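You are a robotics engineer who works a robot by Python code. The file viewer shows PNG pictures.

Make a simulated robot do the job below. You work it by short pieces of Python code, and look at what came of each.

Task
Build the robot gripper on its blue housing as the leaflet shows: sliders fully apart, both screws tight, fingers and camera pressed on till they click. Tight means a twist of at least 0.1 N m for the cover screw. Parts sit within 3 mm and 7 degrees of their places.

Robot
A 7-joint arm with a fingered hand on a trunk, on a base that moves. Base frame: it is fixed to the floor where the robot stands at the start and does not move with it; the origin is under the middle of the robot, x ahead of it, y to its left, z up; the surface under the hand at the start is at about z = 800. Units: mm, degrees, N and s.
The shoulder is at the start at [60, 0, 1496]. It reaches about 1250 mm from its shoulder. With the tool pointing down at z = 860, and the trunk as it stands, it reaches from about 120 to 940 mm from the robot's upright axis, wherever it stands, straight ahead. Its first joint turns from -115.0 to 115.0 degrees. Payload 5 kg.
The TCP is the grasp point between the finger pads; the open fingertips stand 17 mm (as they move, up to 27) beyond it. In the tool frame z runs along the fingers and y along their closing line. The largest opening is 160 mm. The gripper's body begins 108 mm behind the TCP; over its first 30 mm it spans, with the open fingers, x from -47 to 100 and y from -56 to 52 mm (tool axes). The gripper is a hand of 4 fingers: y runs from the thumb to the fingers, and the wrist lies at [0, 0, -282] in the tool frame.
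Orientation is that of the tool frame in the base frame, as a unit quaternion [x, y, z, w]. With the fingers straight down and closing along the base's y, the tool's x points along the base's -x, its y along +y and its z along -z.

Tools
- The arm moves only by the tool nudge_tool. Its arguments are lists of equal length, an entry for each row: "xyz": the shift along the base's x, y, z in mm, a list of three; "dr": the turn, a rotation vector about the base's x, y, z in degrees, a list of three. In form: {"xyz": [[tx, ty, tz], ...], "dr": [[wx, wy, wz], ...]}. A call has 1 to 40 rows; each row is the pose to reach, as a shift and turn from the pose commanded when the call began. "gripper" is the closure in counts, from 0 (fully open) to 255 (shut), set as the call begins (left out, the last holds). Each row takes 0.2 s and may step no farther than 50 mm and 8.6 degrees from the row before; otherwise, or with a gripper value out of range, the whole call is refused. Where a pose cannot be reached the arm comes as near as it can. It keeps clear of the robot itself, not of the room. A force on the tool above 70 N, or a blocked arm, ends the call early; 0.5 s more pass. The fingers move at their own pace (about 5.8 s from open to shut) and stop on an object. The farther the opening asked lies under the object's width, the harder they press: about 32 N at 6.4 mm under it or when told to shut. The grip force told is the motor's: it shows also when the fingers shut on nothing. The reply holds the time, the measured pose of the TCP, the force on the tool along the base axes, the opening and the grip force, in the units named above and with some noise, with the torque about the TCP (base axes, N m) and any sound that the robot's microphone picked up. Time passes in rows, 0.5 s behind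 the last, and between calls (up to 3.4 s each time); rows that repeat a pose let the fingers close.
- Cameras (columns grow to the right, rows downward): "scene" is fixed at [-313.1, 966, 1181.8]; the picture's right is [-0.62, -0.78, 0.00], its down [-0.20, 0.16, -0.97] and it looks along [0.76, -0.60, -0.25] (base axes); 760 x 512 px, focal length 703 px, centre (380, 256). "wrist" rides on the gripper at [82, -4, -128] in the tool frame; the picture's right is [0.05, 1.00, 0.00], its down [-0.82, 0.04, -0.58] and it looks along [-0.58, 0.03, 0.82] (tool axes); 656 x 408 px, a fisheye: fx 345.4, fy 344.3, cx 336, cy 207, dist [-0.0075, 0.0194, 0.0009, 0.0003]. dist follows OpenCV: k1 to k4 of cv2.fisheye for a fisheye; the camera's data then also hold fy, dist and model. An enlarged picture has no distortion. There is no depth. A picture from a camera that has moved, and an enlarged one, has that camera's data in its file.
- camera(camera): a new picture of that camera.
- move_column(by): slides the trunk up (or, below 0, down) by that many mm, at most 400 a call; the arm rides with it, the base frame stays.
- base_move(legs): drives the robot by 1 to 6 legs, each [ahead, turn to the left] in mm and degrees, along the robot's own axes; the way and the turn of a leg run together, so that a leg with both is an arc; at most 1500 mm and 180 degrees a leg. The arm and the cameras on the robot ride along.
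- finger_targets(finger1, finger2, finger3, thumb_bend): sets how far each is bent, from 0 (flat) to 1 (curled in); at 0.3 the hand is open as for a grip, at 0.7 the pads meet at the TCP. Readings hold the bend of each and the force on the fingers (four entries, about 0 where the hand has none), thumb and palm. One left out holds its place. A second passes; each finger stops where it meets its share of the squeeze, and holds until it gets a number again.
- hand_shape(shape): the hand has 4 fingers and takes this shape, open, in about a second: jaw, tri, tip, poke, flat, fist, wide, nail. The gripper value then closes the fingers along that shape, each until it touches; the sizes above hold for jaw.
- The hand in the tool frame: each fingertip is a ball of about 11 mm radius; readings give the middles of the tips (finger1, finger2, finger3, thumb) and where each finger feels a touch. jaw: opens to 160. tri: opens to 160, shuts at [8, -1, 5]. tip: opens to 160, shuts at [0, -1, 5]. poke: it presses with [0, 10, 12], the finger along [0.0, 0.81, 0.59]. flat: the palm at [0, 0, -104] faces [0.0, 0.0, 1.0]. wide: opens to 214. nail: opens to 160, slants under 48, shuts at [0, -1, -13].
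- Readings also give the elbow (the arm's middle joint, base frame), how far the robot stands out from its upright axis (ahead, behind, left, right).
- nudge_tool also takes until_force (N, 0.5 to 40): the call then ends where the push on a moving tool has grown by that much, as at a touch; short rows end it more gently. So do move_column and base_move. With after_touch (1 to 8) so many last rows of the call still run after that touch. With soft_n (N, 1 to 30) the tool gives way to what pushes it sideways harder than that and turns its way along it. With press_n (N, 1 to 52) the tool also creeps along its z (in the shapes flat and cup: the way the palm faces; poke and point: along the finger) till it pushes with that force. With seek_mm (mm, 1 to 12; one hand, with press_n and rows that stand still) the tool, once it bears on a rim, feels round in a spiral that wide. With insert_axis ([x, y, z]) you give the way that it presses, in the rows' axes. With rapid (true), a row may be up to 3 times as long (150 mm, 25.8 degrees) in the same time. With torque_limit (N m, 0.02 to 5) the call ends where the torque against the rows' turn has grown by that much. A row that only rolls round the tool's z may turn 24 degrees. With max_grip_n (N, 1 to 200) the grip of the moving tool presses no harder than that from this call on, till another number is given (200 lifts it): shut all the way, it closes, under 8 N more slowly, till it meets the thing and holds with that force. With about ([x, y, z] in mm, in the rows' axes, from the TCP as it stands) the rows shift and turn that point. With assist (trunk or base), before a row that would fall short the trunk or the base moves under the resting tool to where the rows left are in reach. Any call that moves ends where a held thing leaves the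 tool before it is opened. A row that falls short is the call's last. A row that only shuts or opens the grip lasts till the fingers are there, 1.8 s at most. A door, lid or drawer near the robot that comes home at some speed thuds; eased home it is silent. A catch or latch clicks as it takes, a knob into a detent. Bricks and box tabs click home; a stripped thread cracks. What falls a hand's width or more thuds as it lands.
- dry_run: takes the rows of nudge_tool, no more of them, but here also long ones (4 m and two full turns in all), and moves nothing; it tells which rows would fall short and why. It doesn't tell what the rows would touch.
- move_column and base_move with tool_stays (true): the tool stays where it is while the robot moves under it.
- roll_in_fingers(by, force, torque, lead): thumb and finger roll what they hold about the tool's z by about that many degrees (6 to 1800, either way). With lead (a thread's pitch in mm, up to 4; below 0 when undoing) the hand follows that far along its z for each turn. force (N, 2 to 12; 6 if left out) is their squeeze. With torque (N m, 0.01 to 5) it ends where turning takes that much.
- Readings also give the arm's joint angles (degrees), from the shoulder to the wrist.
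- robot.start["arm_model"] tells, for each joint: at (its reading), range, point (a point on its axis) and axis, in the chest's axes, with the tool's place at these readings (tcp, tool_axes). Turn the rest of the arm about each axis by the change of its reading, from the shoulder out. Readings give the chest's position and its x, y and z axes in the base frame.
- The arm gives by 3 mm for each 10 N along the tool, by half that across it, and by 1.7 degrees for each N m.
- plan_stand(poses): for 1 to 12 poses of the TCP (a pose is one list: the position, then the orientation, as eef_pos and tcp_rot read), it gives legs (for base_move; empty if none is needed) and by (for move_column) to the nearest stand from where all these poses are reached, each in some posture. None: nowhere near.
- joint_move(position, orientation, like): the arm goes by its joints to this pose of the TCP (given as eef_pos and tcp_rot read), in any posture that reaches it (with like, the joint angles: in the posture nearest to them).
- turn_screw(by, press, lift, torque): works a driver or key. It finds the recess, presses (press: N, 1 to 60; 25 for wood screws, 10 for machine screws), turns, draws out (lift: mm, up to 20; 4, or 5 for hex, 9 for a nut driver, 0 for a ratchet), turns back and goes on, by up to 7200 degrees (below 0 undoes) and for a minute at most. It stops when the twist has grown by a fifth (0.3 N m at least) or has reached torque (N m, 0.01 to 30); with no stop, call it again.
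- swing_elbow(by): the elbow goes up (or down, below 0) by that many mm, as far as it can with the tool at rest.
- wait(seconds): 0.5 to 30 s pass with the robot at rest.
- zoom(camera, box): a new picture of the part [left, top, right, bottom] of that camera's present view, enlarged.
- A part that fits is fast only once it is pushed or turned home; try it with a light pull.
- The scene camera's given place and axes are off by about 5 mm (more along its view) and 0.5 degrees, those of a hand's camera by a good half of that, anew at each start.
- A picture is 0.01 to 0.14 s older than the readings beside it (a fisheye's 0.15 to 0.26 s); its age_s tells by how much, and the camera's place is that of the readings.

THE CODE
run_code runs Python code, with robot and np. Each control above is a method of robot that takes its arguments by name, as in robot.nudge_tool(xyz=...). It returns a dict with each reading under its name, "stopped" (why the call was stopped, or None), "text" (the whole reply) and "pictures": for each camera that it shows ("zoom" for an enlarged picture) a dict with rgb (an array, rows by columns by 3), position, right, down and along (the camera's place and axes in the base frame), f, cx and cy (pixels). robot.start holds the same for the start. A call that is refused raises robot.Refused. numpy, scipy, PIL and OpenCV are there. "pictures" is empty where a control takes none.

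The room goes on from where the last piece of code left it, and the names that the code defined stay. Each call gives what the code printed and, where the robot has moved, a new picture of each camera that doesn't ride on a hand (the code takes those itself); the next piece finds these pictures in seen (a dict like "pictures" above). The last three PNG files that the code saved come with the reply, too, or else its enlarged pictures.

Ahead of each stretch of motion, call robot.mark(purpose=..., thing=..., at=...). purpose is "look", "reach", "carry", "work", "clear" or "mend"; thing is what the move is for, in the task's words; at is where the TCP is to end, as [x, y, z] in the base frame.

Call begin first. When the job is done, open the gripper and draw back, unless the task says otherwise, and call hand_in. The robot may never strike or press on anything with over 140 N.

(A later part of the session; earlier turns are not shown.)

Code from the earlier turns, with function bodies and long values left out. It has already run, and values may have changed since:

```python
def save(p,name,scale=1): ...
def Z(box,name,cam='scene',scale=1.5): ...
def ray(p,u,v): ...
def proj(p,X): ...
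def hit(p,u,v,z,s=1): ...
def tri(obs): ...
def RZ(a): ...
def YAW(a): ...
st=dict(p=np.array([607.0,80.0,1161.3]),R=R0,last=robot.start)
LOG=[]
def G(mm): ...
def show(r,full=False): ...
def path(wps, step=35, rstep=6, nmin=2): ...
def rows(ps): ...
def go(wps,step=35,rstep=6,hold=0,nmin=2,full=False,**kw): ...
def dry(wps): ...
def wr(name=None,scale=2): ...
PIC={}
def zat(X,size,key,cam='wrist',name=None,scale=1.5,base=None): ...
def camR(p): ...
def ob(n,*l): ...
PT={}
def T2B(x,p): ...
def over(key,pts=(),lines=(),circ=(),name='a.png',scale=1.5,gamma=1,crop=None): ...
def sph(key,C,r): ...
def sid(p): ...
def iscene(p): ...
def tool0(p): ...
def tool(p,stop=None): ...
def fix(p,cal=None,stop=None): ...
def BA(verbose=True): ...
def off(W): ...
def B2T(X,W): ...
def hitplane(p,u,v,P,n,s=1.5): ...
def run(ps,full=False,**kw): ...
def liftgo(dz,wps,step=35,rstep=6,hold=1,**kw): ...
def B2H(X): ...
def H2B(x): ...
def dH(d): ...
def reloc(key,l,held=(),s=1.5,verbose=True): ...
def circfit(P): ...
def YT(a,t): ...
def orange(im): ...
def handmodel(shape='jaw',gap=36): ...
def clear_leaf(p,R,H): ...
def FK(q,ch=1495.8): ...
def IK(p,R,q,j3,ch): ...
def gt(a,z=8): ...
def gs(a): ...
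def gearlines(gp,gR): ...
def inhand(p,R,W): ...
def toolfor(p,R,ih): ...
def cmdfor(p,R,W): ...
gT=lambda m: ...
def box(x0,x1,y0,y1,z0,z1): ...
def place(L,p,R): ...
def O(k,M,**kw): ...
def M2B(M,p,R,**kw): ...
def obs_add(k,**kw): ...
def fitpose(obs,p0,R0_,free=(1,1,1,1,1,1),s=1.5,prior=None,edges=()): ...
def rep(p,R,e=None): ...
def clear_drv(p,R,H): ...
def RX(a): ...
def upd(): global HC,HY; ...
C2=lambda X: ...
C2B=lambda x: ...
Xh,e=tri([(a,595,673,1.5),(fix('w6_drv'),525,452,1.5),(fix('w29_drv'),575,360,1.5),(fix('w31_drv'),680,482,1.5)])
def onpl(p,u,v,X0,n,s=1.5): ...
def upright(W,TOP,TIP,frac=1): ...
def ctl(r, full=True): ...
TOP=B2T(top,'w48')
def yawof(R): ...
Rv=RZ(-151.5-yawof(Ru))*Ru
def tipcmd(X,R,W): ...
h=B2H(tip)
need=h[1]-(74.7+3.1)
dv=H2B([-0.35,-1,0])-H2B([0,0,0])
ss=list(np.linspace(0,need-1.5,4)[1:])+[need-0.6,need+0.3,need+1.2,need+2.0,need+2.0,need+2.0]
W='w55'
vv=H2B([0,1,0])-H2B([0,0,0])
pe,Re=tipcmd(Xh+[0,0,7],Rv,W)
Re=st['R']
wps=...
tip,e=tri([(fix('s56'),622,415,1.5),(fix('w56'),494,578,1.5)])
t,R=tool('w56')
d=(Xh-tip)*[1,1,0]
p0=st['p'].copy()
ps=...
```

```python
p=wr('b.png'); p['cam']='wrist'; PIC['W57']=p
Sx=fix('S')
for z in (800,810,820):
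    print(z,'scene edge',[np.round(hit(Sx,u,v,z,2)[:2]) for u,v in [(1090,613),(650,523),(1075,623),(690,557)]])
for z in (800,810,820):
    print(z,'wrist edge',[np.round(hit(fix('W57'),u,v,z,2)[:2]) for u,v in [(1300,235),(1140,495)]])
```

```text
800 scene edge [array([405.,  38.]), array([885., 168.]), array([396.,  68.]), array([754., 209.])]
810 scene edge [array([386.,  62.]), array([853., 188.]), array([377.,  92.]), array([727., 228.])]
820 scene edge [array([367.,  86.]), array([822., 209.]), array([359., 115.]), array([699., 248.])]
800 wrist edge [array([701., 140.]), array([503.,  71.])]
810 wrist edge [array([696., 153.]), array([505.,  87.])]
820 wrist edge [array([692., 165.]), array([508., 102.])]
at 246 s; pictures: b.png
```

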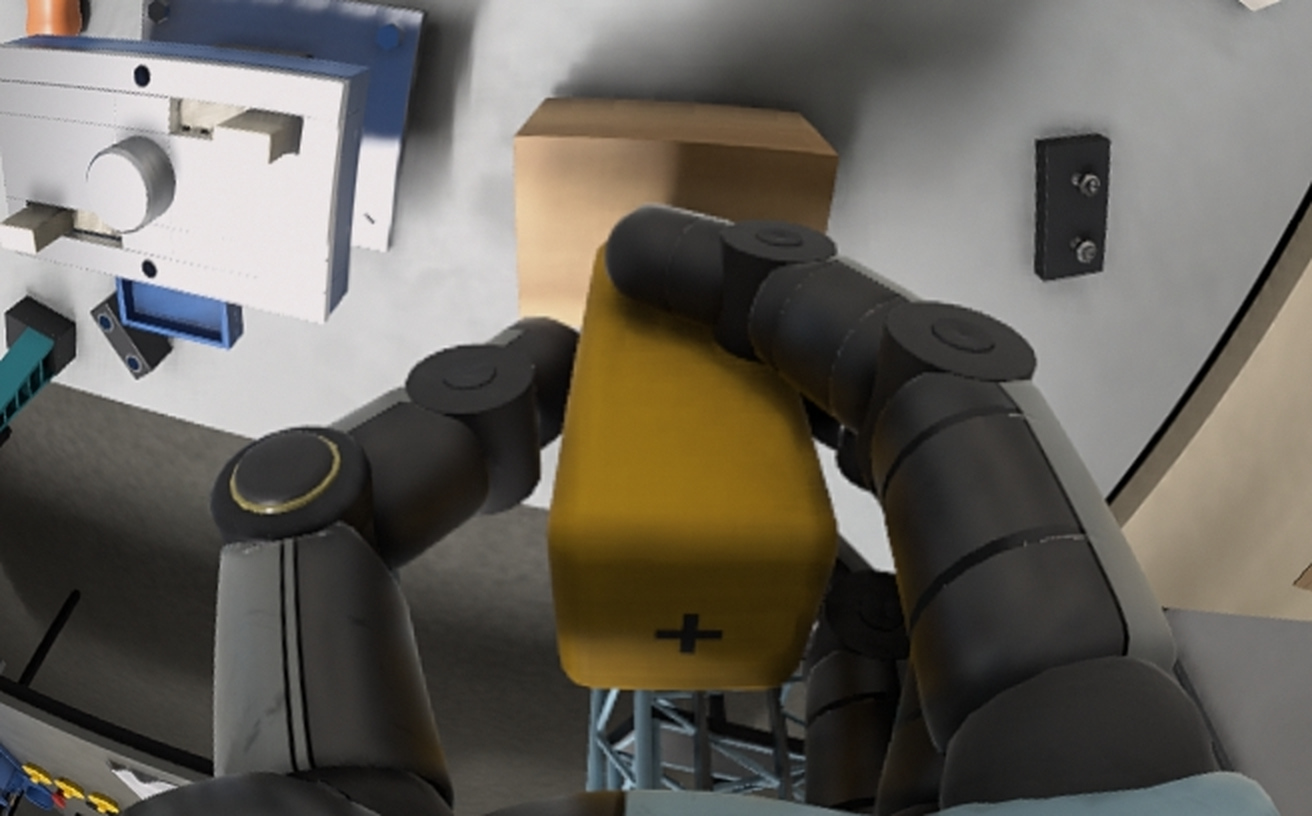

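```python
robot.mark(purpose='clear',thing='electric screwdriver',at=[497,460,1070])
r=run([(st['p'].copy(),st['R'])],gripper=G(50))
r=robot.hand_shape(shape='nail'); show(r)
zat(Xh,110,'w58'); W='w58'
Rs=YAW(-147); S1=np.array([588.3,282.7,823.4])
pe,Re=cmdfor(np.r_[S1[:2],842]-Rs.apply([0,-1,0]),Rs,W); p0=st['p'].copy(); print(pe,off(W))
robot.mark(purpose='reach',thing='first screw',at=[float(pe[0]),float(pe[1]),813])
r=go([(p0+[0,0,110],Re),(p0+[30,-60,120],Re),([560,335,1060],Re),(pe+[-3,6,120],Re),(pe,Re)],22,6,hold=3,gripper=G(24),max_grip_n=4)
print(r['fingertips'])
zat([589,282,825],110,'s59',cam='scene',name='a.png')
zat([589,282,828],90,'w59',name='b.png')
```

```text
t 247.6 cmd [496.7 461.2 959.9] meas [497.4, 460.9, 958.9] rerr [-0.11  0.19  0.26] F [-0.4, 0.2, 0.2] T [0.03, 0.02, -0.03] gap 66.9 grip 0.2 stop None
   {'mean force': [-0.42, 0.18, 0.17], "joints allow a turn about the tool's z of": [110.0, -330.0]}
t 248.6 cmd [496.7 461.2 959.9] meas [497.2, 461.2, 959.0] rerr [-0.12  0.19  0.4 ] F [-0.4, -0.8, 0.0] T [-0.01, 0.0, 0.0] gap 159.9 grip 0.0 stop None
[588.08 282.22 842.5 ] [-0.77  0.36  0.5 ]
t 254.2 cmd [588.08 282.22 842.5 ] meas [587.2, 279.8, 842.9] rerr [ 0.1   0.08 -0.1 ] F [0.2, 0.1, -0.1] T [-0.01, 0.02, 0.0] gap 24.7 grip 0.0 stop None
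   {'mean force': [0.04, 0.02, -0.54], "joints allow a turn about the tool's z of": [150.0, -320.0]}
[[30.1, 125.2, -14.7], [-0.6, 22.9, -11.4], [-29.5, 125.1, -15.4], [0.0, -25.0, -14.4]]
at 254 s; pictures: scene, a.png, b.png
```

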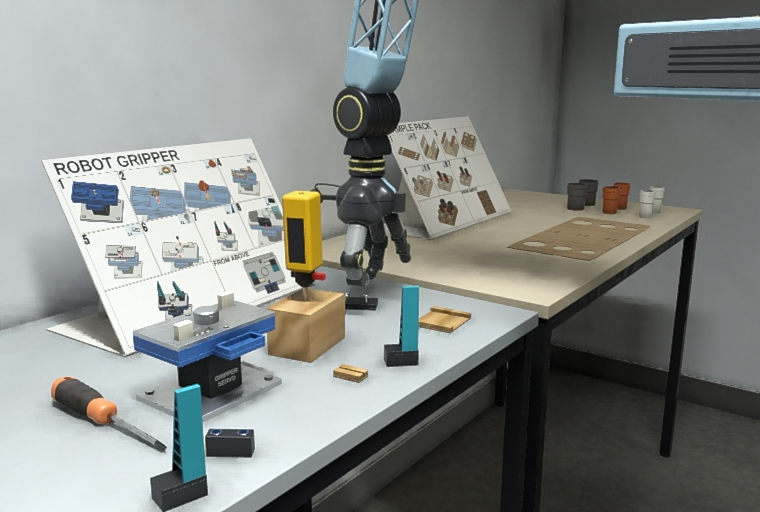

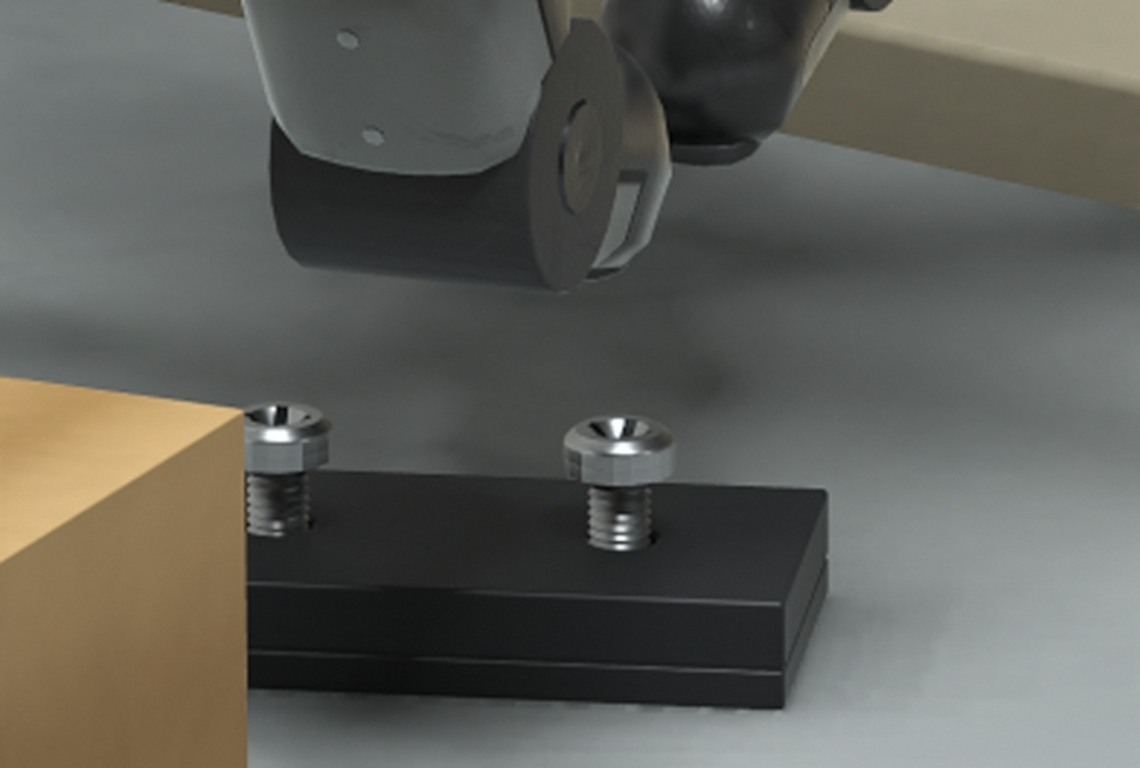

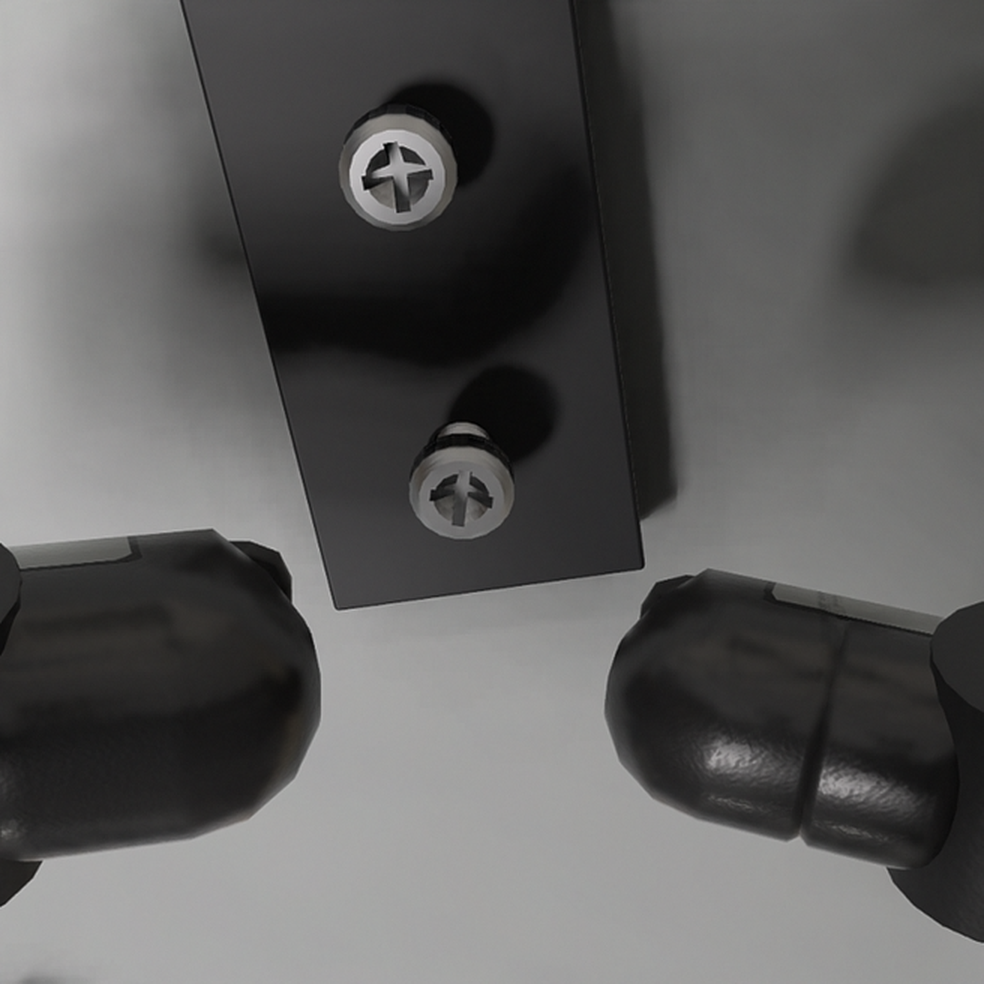

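```python
reloc('w59',[('screw2',397,178),('hold_a',336,609),('hold_b',643,568)])
s1,e=tri([(fix('s59'),619.5,429,1.5),(fix('w59'),461.5,499,1.5)]); print('screw1',s1,e,B2T(s1,'w59'))
def ballring(c,r_,W):
    C=T2B(c,W); o=fix(W)['position']; d=C-o; D=np.linalg.norm(d); d/=D; e1=np.cross(d,[0,0,1]); e1/=np.linalg.norm(e1); e2=np.cross(d,e1)
    return [C+r_*(np.cos(a)*e1+np.sin(a)*e2) for a in np.linspace(0,2*np.pi,50)]
over('w59',lines=[ballring([0,22.9,-11.6],11,'w59'),ballring([0,-25.2,-14],13,'w59')],name='b.png',gamma=.7)
```

```text
reloc [ 0.85  0.27  1.14 -0.02  0.    0.12] res [0.25 0.19 0.13] tool [588.38 281.54 844.02] cmd-tool [-0.31  0.67 -1.52]
screw1 [588.39 282.6  823.48] [0.08, 0.08] [ 0.52 -0.83 20.54]
at 254 s; pictures: b.png
```

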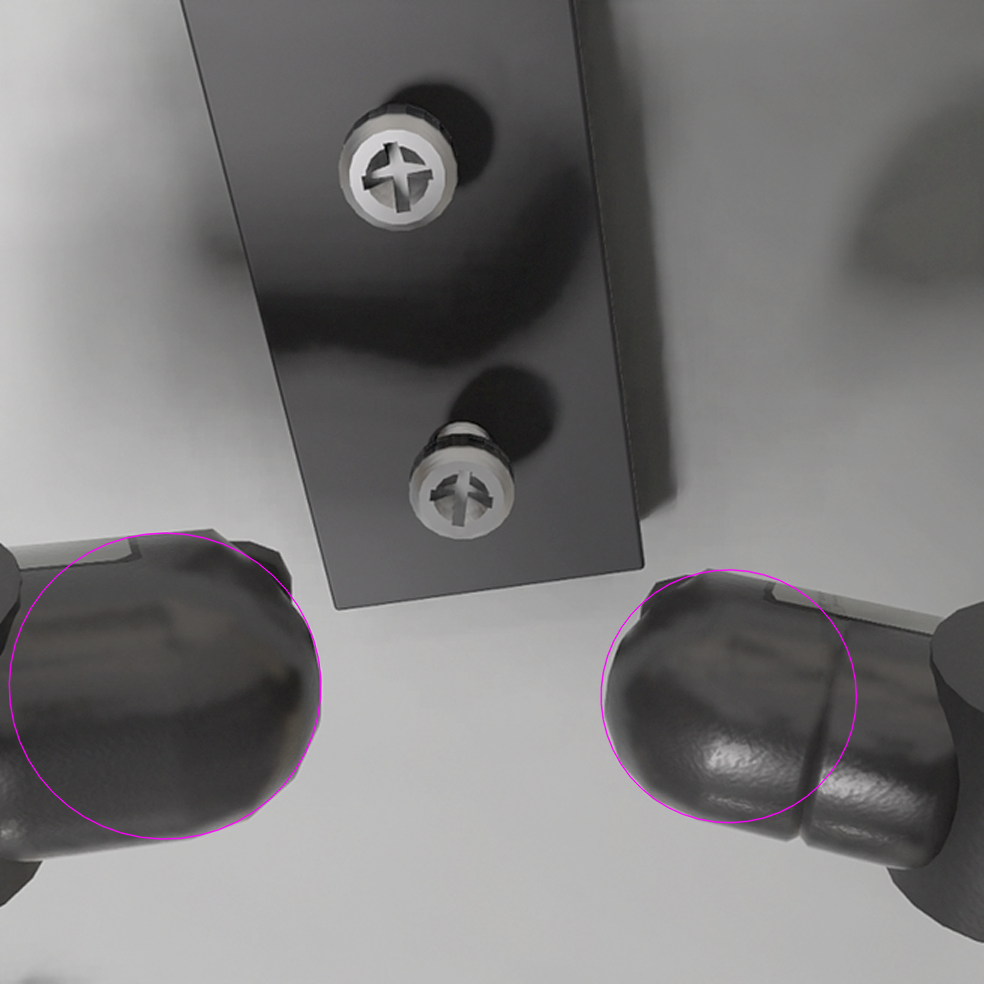

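```python
p0=st['p'].copy(); d=st['R'].apply([0.52,-0.5,0])
r=run([(p0+d*min(1,z/10)-[0,0,z],st['R']) for z in (4,9,14,19,23,26,28,29.5,30.5,31.2,31.2,31.2)],gripper=G(16),until_force=2.5)
print(r['fingertips'],r.get('touch'))
zat([589,282,825],110,'s60',cam='scene',name='a.png')
zat([592,285,820],80,'w60',name='b.png')
```

```text
t 256.8 cmd [588.24 282.92 811.31] meas [588.0, 282.7, 811.1] rerr [ 0.1   0.08 -0.1 ] F [0.1, -0.5, -1.2] T [-0.02, -0.01, -0.03] gap 15.5 grip 0.0 stop None
   {'mean force': [-0.05, -0.22, -0.05], "joints allow a turn about the tool's z of": [150.0, -320.0]}
[[29.4, 123.5, -15.3], [-0.4, 18.2, -10.4], [-30.2, 123.9, -14.9], [-0.4, -21.1, -14.0]] None
at 257 s; pictures: scene, a.png, b.png
```

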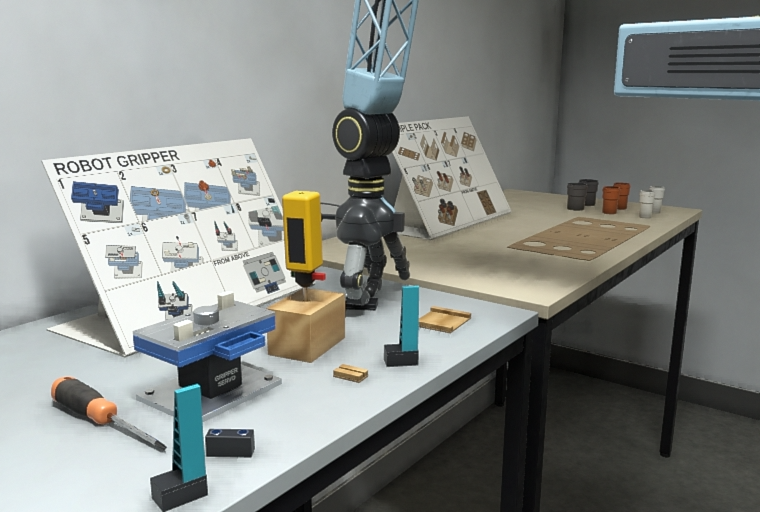

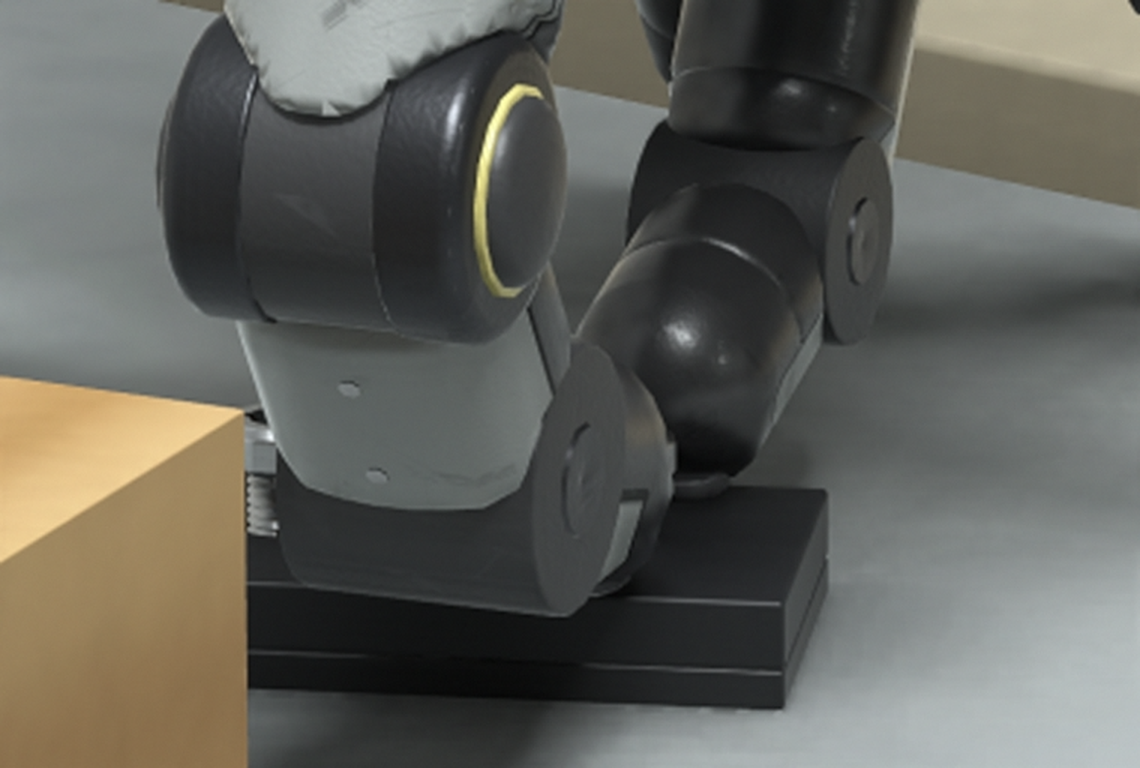

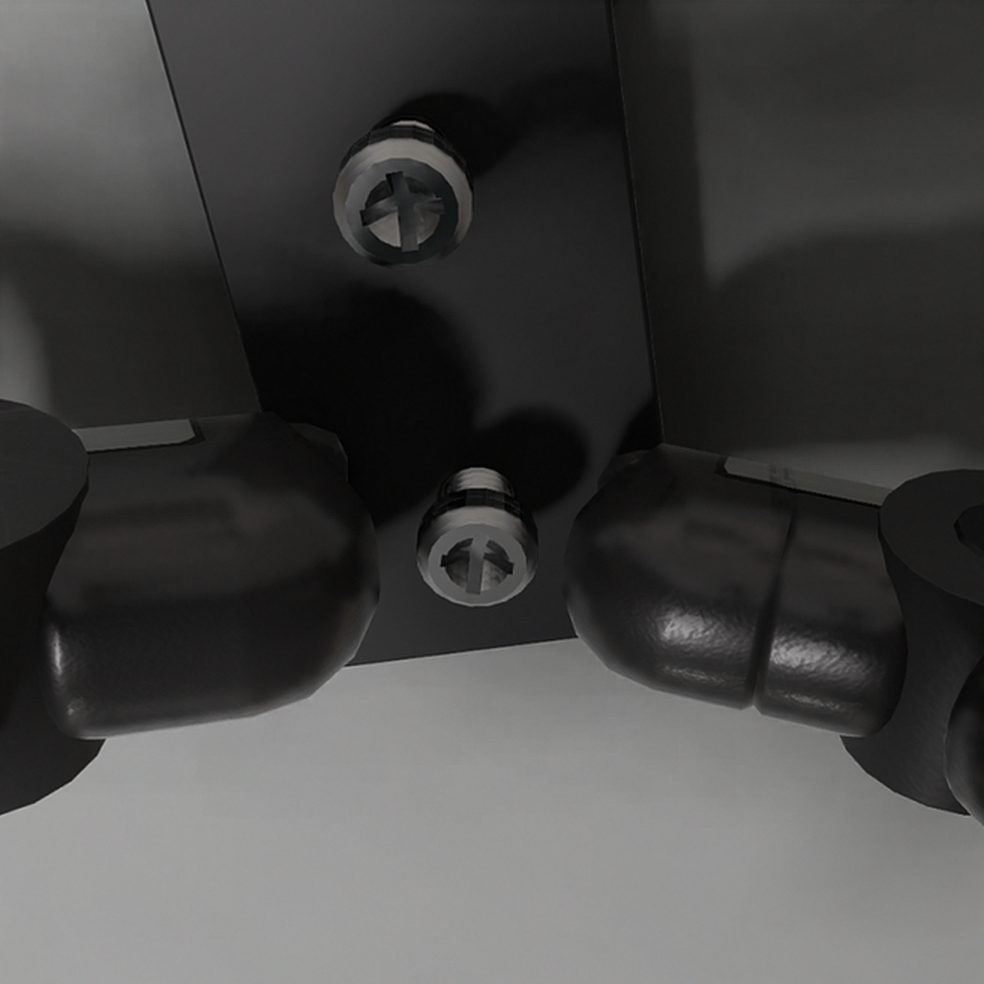

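```python
reloc('w60',[('screw2',403.5,212),(s1,477,565)])
print(B2T(s1,'w60'))
X=hit(fix('w60'),477,565,823.45,1.5); print(B2T(X,'w60'))
def ring(C,r_,ax=(0,0,1),n=40):
    ax=np.array(ax,float); ax/=np.linalg.norm(ax); e1=np.cross(ax,[1,0,0]); e1/=np.linalg.norm(e1); e2=np.cross(ax,e1)
    return [np.array(C)+r_*(np.cos(a)*e1+np.sin(a)*e2) for a in np.linspace(0,2*np.pi,n)]
over('w60',lines=[ballring([0,18.7,-11.4],11,'w60'),ballring([0,-21.1,-14],13,'w60'),ring(s1,4.4),ring(PT['screw2'],4.4),ring(s1-[0,0,4.7],5.5)],name='b.png',gamma=.6)
```

```text
reloc [-0.27  0.93  0.6  -0.   -0.    0.05] res [0.2  0.18] tool [588.3  283.27 811.72] cmd-tool [-0.06 -0.35 -0.41]
[ -0.26   0.58 -11.77]
[ -0.26   0.4  -11.73]
at 257 s; pictures: b.png
```

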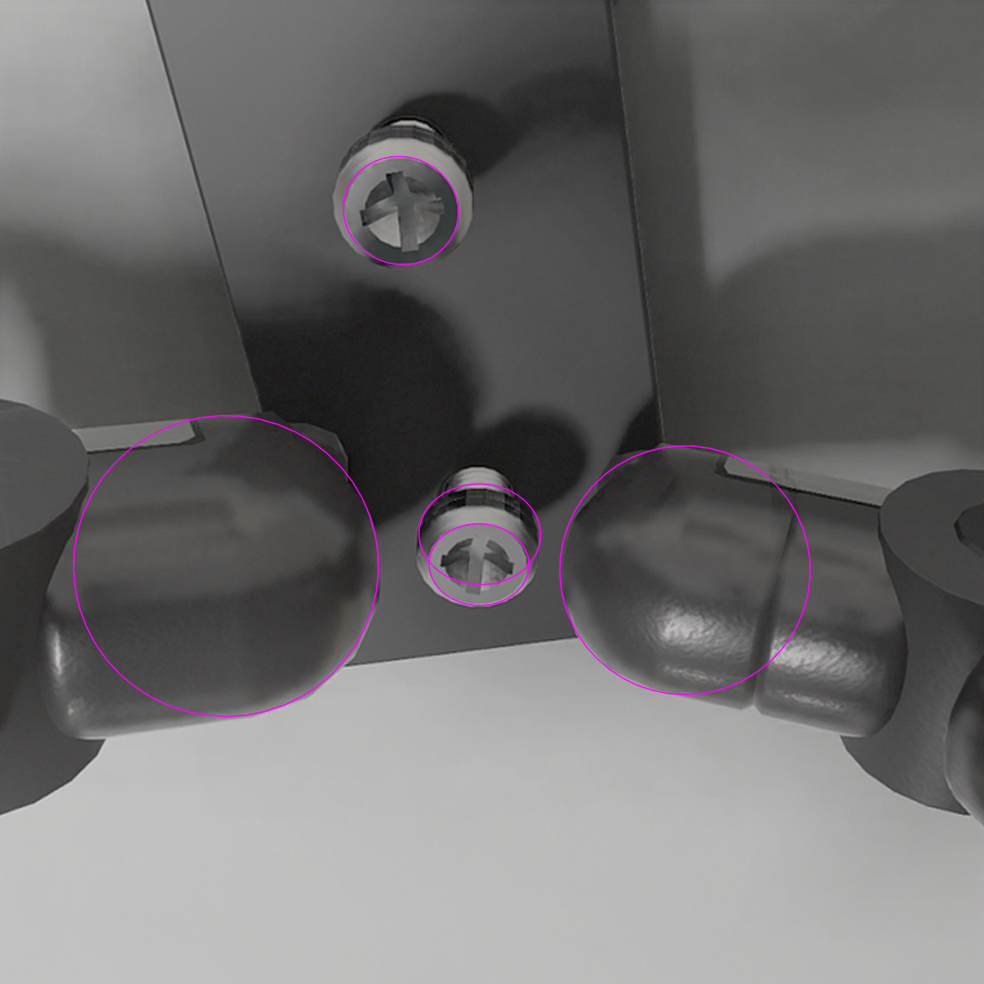

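```python
p0=st['p']+st['R'].apply([-0.1,0.4,0])
r=run([(p0,st['R'])]*5,gripper=G(5),max_grip_n=4)
print(r['fingertips'],r.get('touch'),r['finger forces'])
zat([592,285,820],80,'w61')
over('w61',name='b.png',gamma=.6)
```

```text
t 258.4 cmd [588.37 282.53 811.3 ] meas [588.0, 282.8, 811.3] rerr [ 0.1   0.08 -0.1 ] F [-0.6, -0.2, -0.2] T [-0.02, 0.0, 0.0] gap 6.5 grip 4.0 stop None
   {'mean force': [0.2, 0.04, 0.22], 'touch': [None, [-0.9, 4.4, -10.1], None, [-0.3, -5.8, -10.5]], "joints allow a turn about the tool's z of": [150.0, -320.0]}
[[29.5, 114.2, -5.5], [0.3, 12.3, -11.8], [-29.9, 105.4, -1.0], [-0.7, -15.9, -14.2]] [None, [-0.9, 4.4, -10.1], None, [-0.3, -5.8, -10.5]] [0.0, 2.7, 0.0, 0.1, 2.7, 0.0]
at 258 s; pictures: scene, b.png
```

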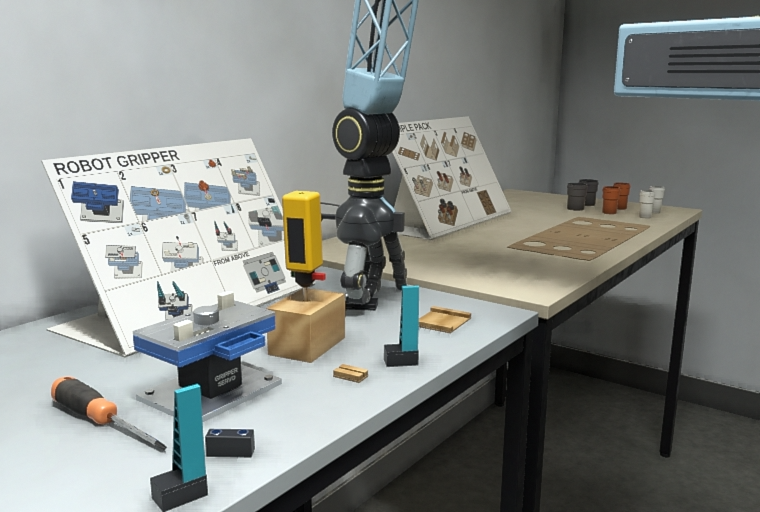

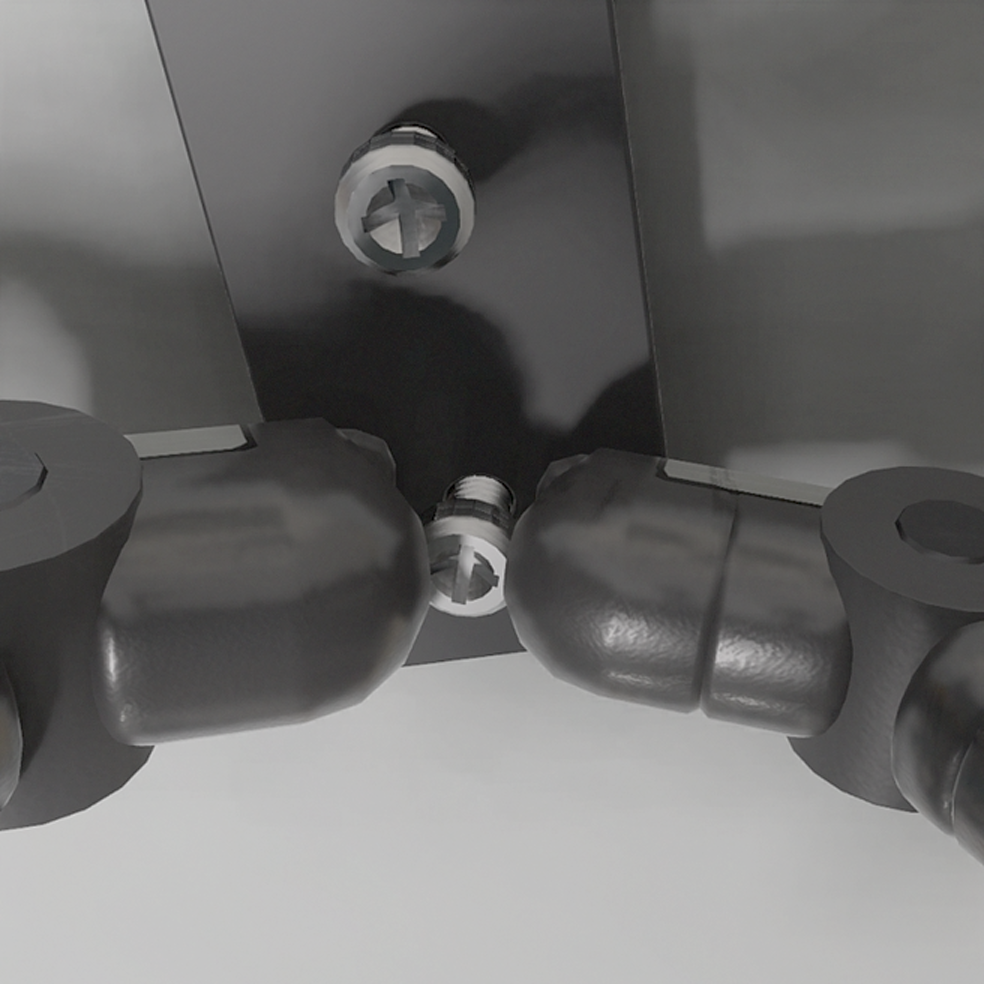

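```python
print(st['last']['bend'],LOG[-2][2]['bend'],LOG[5][2]['bend'],LOG[6][2]['bend'])
robot.mark(purpose='carry',thing='first screw to the far cover hole',at=[480,644,899])
p0=st['p'].copy()
r=run([(p0+[0,0,z],st['R']) for z in (2,5,9,13,16,16,16)])
print(r['fingertips'],r.get('touch'),r['finger forces'])
zat([589,282,825],110,'s62',cam='scene',name='a.png')
zat([590,283,828],70,'w62')
over('w62',name='b.png',gamma=.6)
```

```text
[0.1, 0.73, 0.19, 0.59] [0.02, 0.71, 0.02, 0.57] [0.15, 0.72, 0.15, 0.56] [0.14, 0.72, 0.14, 0.56]
t 260.3 cmd [588.37 282.53 827.3 ] meas [587.0, 281.0, 827.0] rerr [ 0.1   0.08 -0.1 ] F [-0.1, 1.2, -0.4] T [0.03, 0.02, -0.01] gap 2.6 grip 0.5 stop None
   {'mean force': [-0.07, -0.36, 0.16], 'touch': [None, [-0.8, 3.4, -7.1], None, [-2.5, -6.3, -2.1]], "joints allow a turn about the tool's z of": [150.0, -320.0]}
[[29.8, 117.7, -9.0], [-0.6, 11.0, -11.2], [-30.1, 116.6, -9.4], [-0.2, -15.0, -14.4]] [None, [-0.8, 3.4, -7.1], None, [-2.5, -6.3, -2.1]] [0.1, 0.9, 0.1, 0.0, 0.8, 0.0]
at 260 s; pictures: scene, a.png, b.png
```

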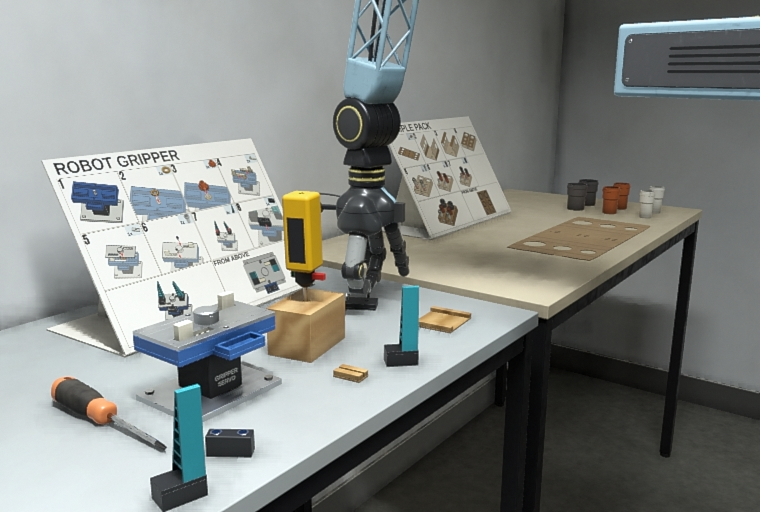

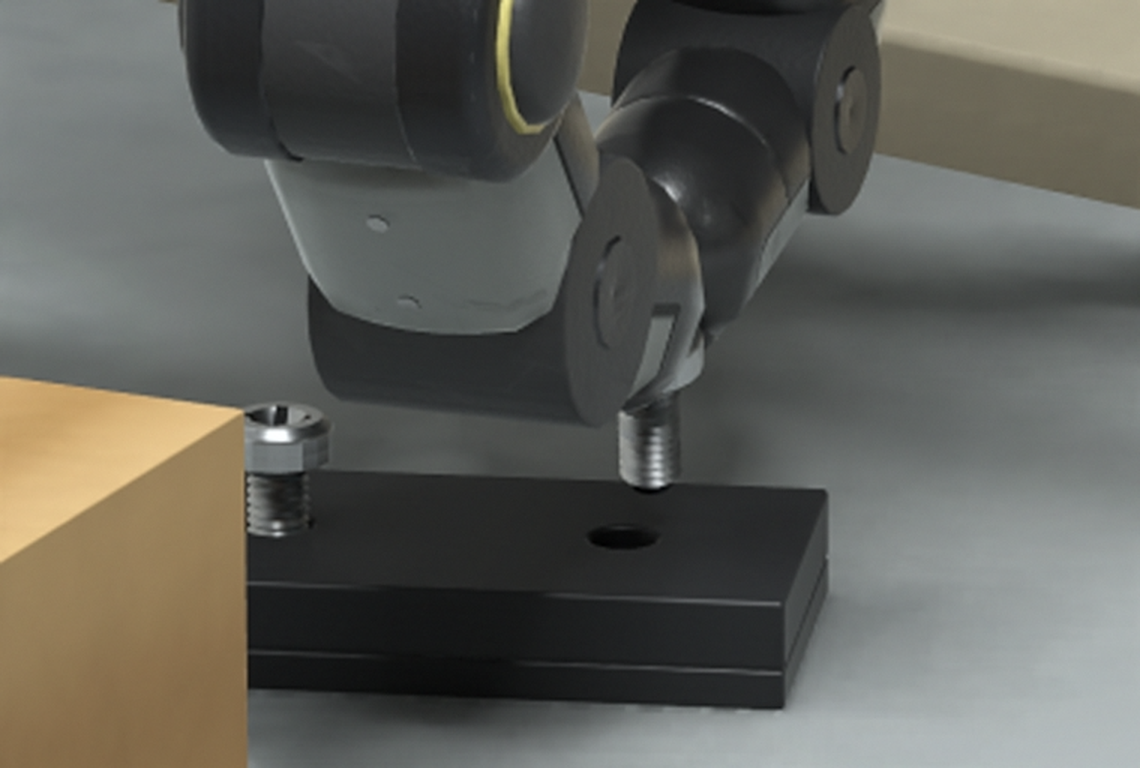

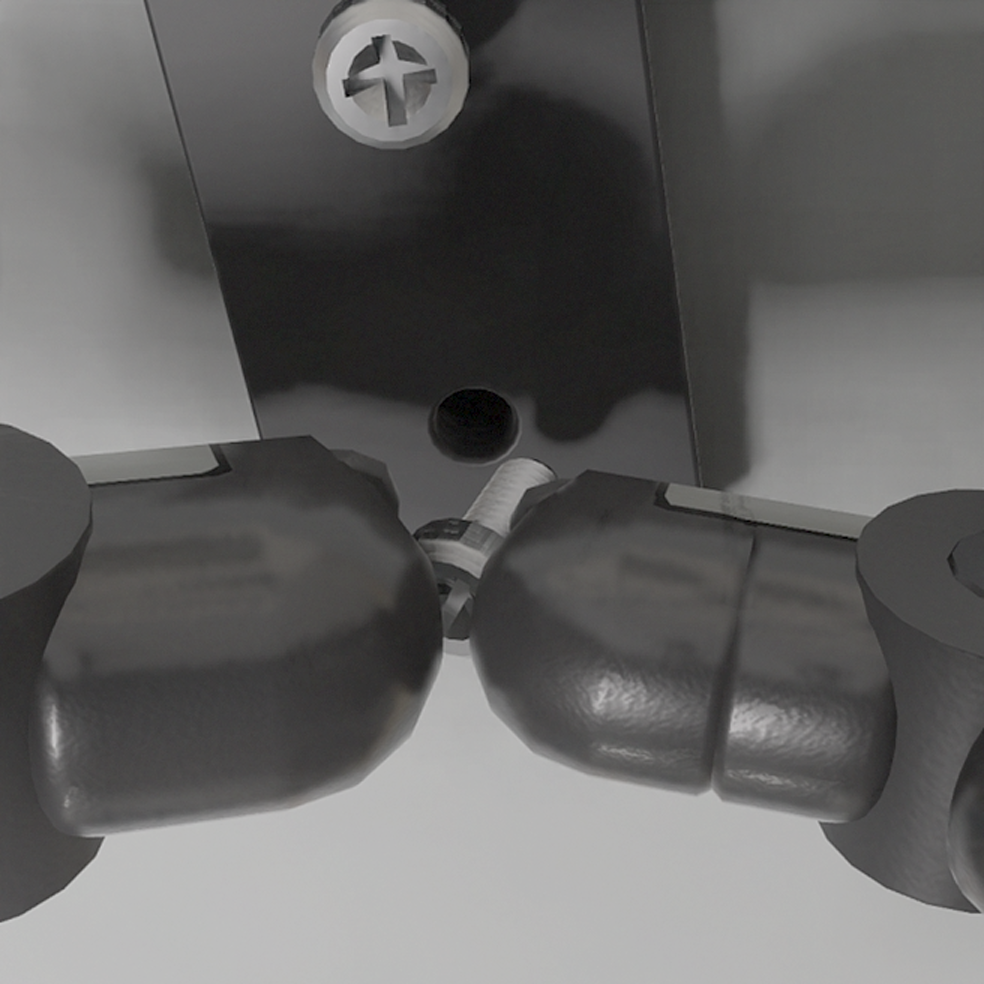

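```python
zat([589,282,825],110,'s63',cam='scene')
zat([590,283,828],40,'w63')
over('w63',name='b.png',gamma=.55)
over('s63',name='a.png',gamma=.6,scale=4.5,crop=(1500,800,2500,1750))
reloc('w62',[('screw2',392,80),(np.r_[PT['screw1'][:2],812.3],474,425)])
tp,e=tri([(fix('s62'),651,482,1.5),(fix('w62'),528,478,1.5)]); print(tp,e,B2T(tp,'w62'))
```

```text
reloc [-0.41  1.07  0.35 -0.01 -0.01  0.06] res [0.23 0.21] tool [587.91 282.37 827.38] cmd-tool [ 0.47  0.16 -0.08]
[588.99 278.06 817.15] [0.31, 0.31] [-1.46  4.22 10.23]
at 260 s; pictures: b.png, a.png
```

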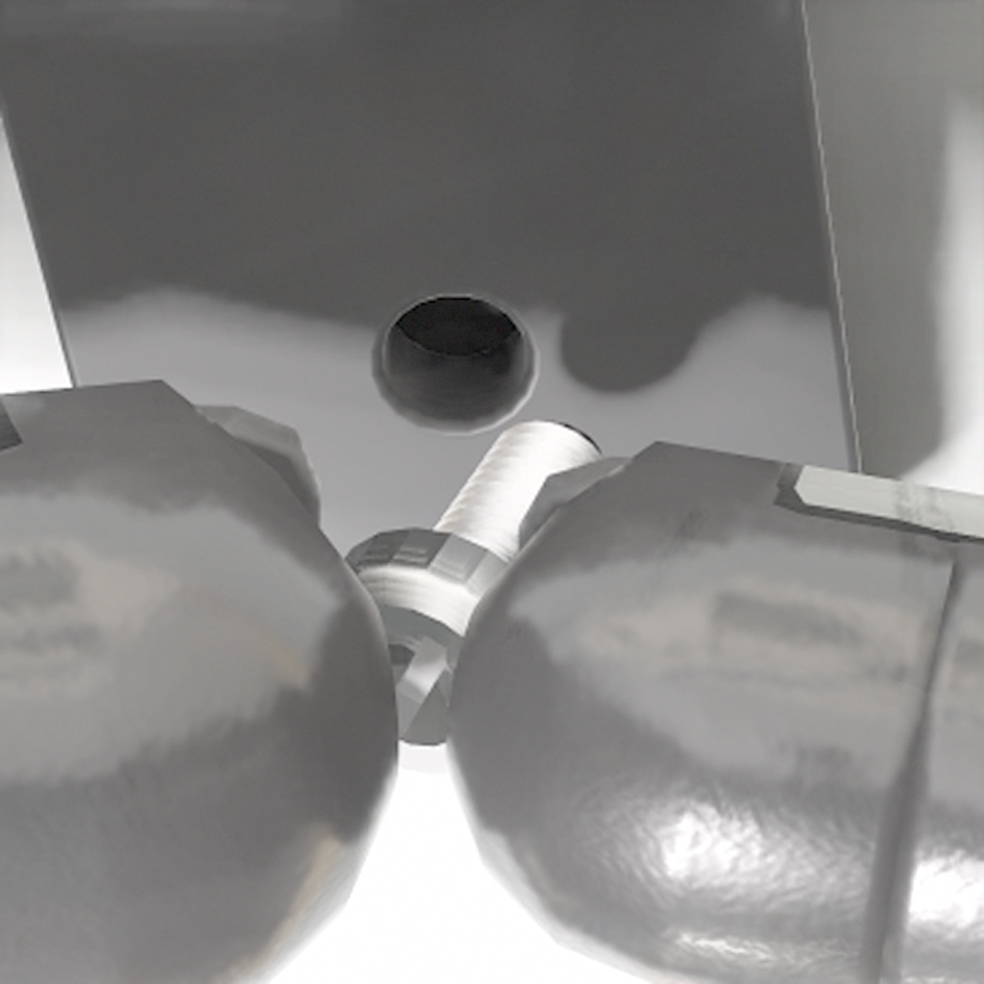

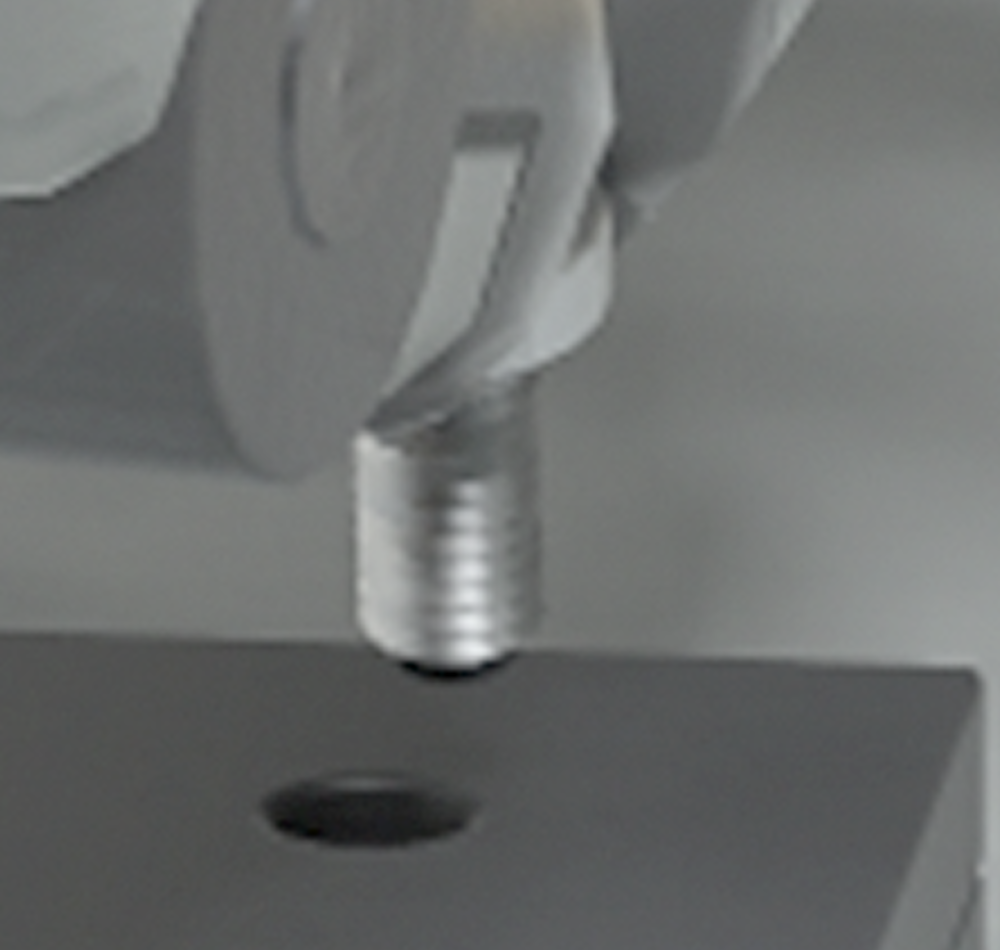

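```python
r=robot.wait(seconds=0.5); show(r); print(r['fingertips'],r.get('touch'),r['finger forces'])
zat([589,282,825],110,'s64',cam='scene')
zat([590,283,828],40,'w64')
over('w64',name='b.png',gamma=.55)
over('s64',name='a.png',gamma=.6,scale=4.5,crop=(1500,800,2500,1750))
over('s62',name='c.png',gamma=.6,scale=4.5,crop=(1500,800,2500,1750))
```

```text
t 260.8 cmd [588.37 282.53 827.3 ] meas [587.0, 281.1, 827.0] rerr [ 0.1   0.08 -0.1 ] F [-0.9, 0.6, 0.1] T [0.0, 0.0, 0.0] gap 2.8 grip 0.9 stop None
   {'mean force': [0.03, -0.28, -0.38], 'touch': [None, [-1.0, 3.0, -6.9], None, [-1.5, -5.4, -2.2]]}
[[29.9, 116.7, -8.7], [-0.6, 11.0, -11.2], [-29.9, 119.8, -11.5], [-0.2, -15.0, -14.4]] [None, [-1.0, 3.0, -6.9], None, [-1.5, -5.4, -2.2]] [0.1, 0.8, 0.1, 0.0, 0.9, 0.1]
at 261 s; pictures: scene, b.png, a.png, c.png
```

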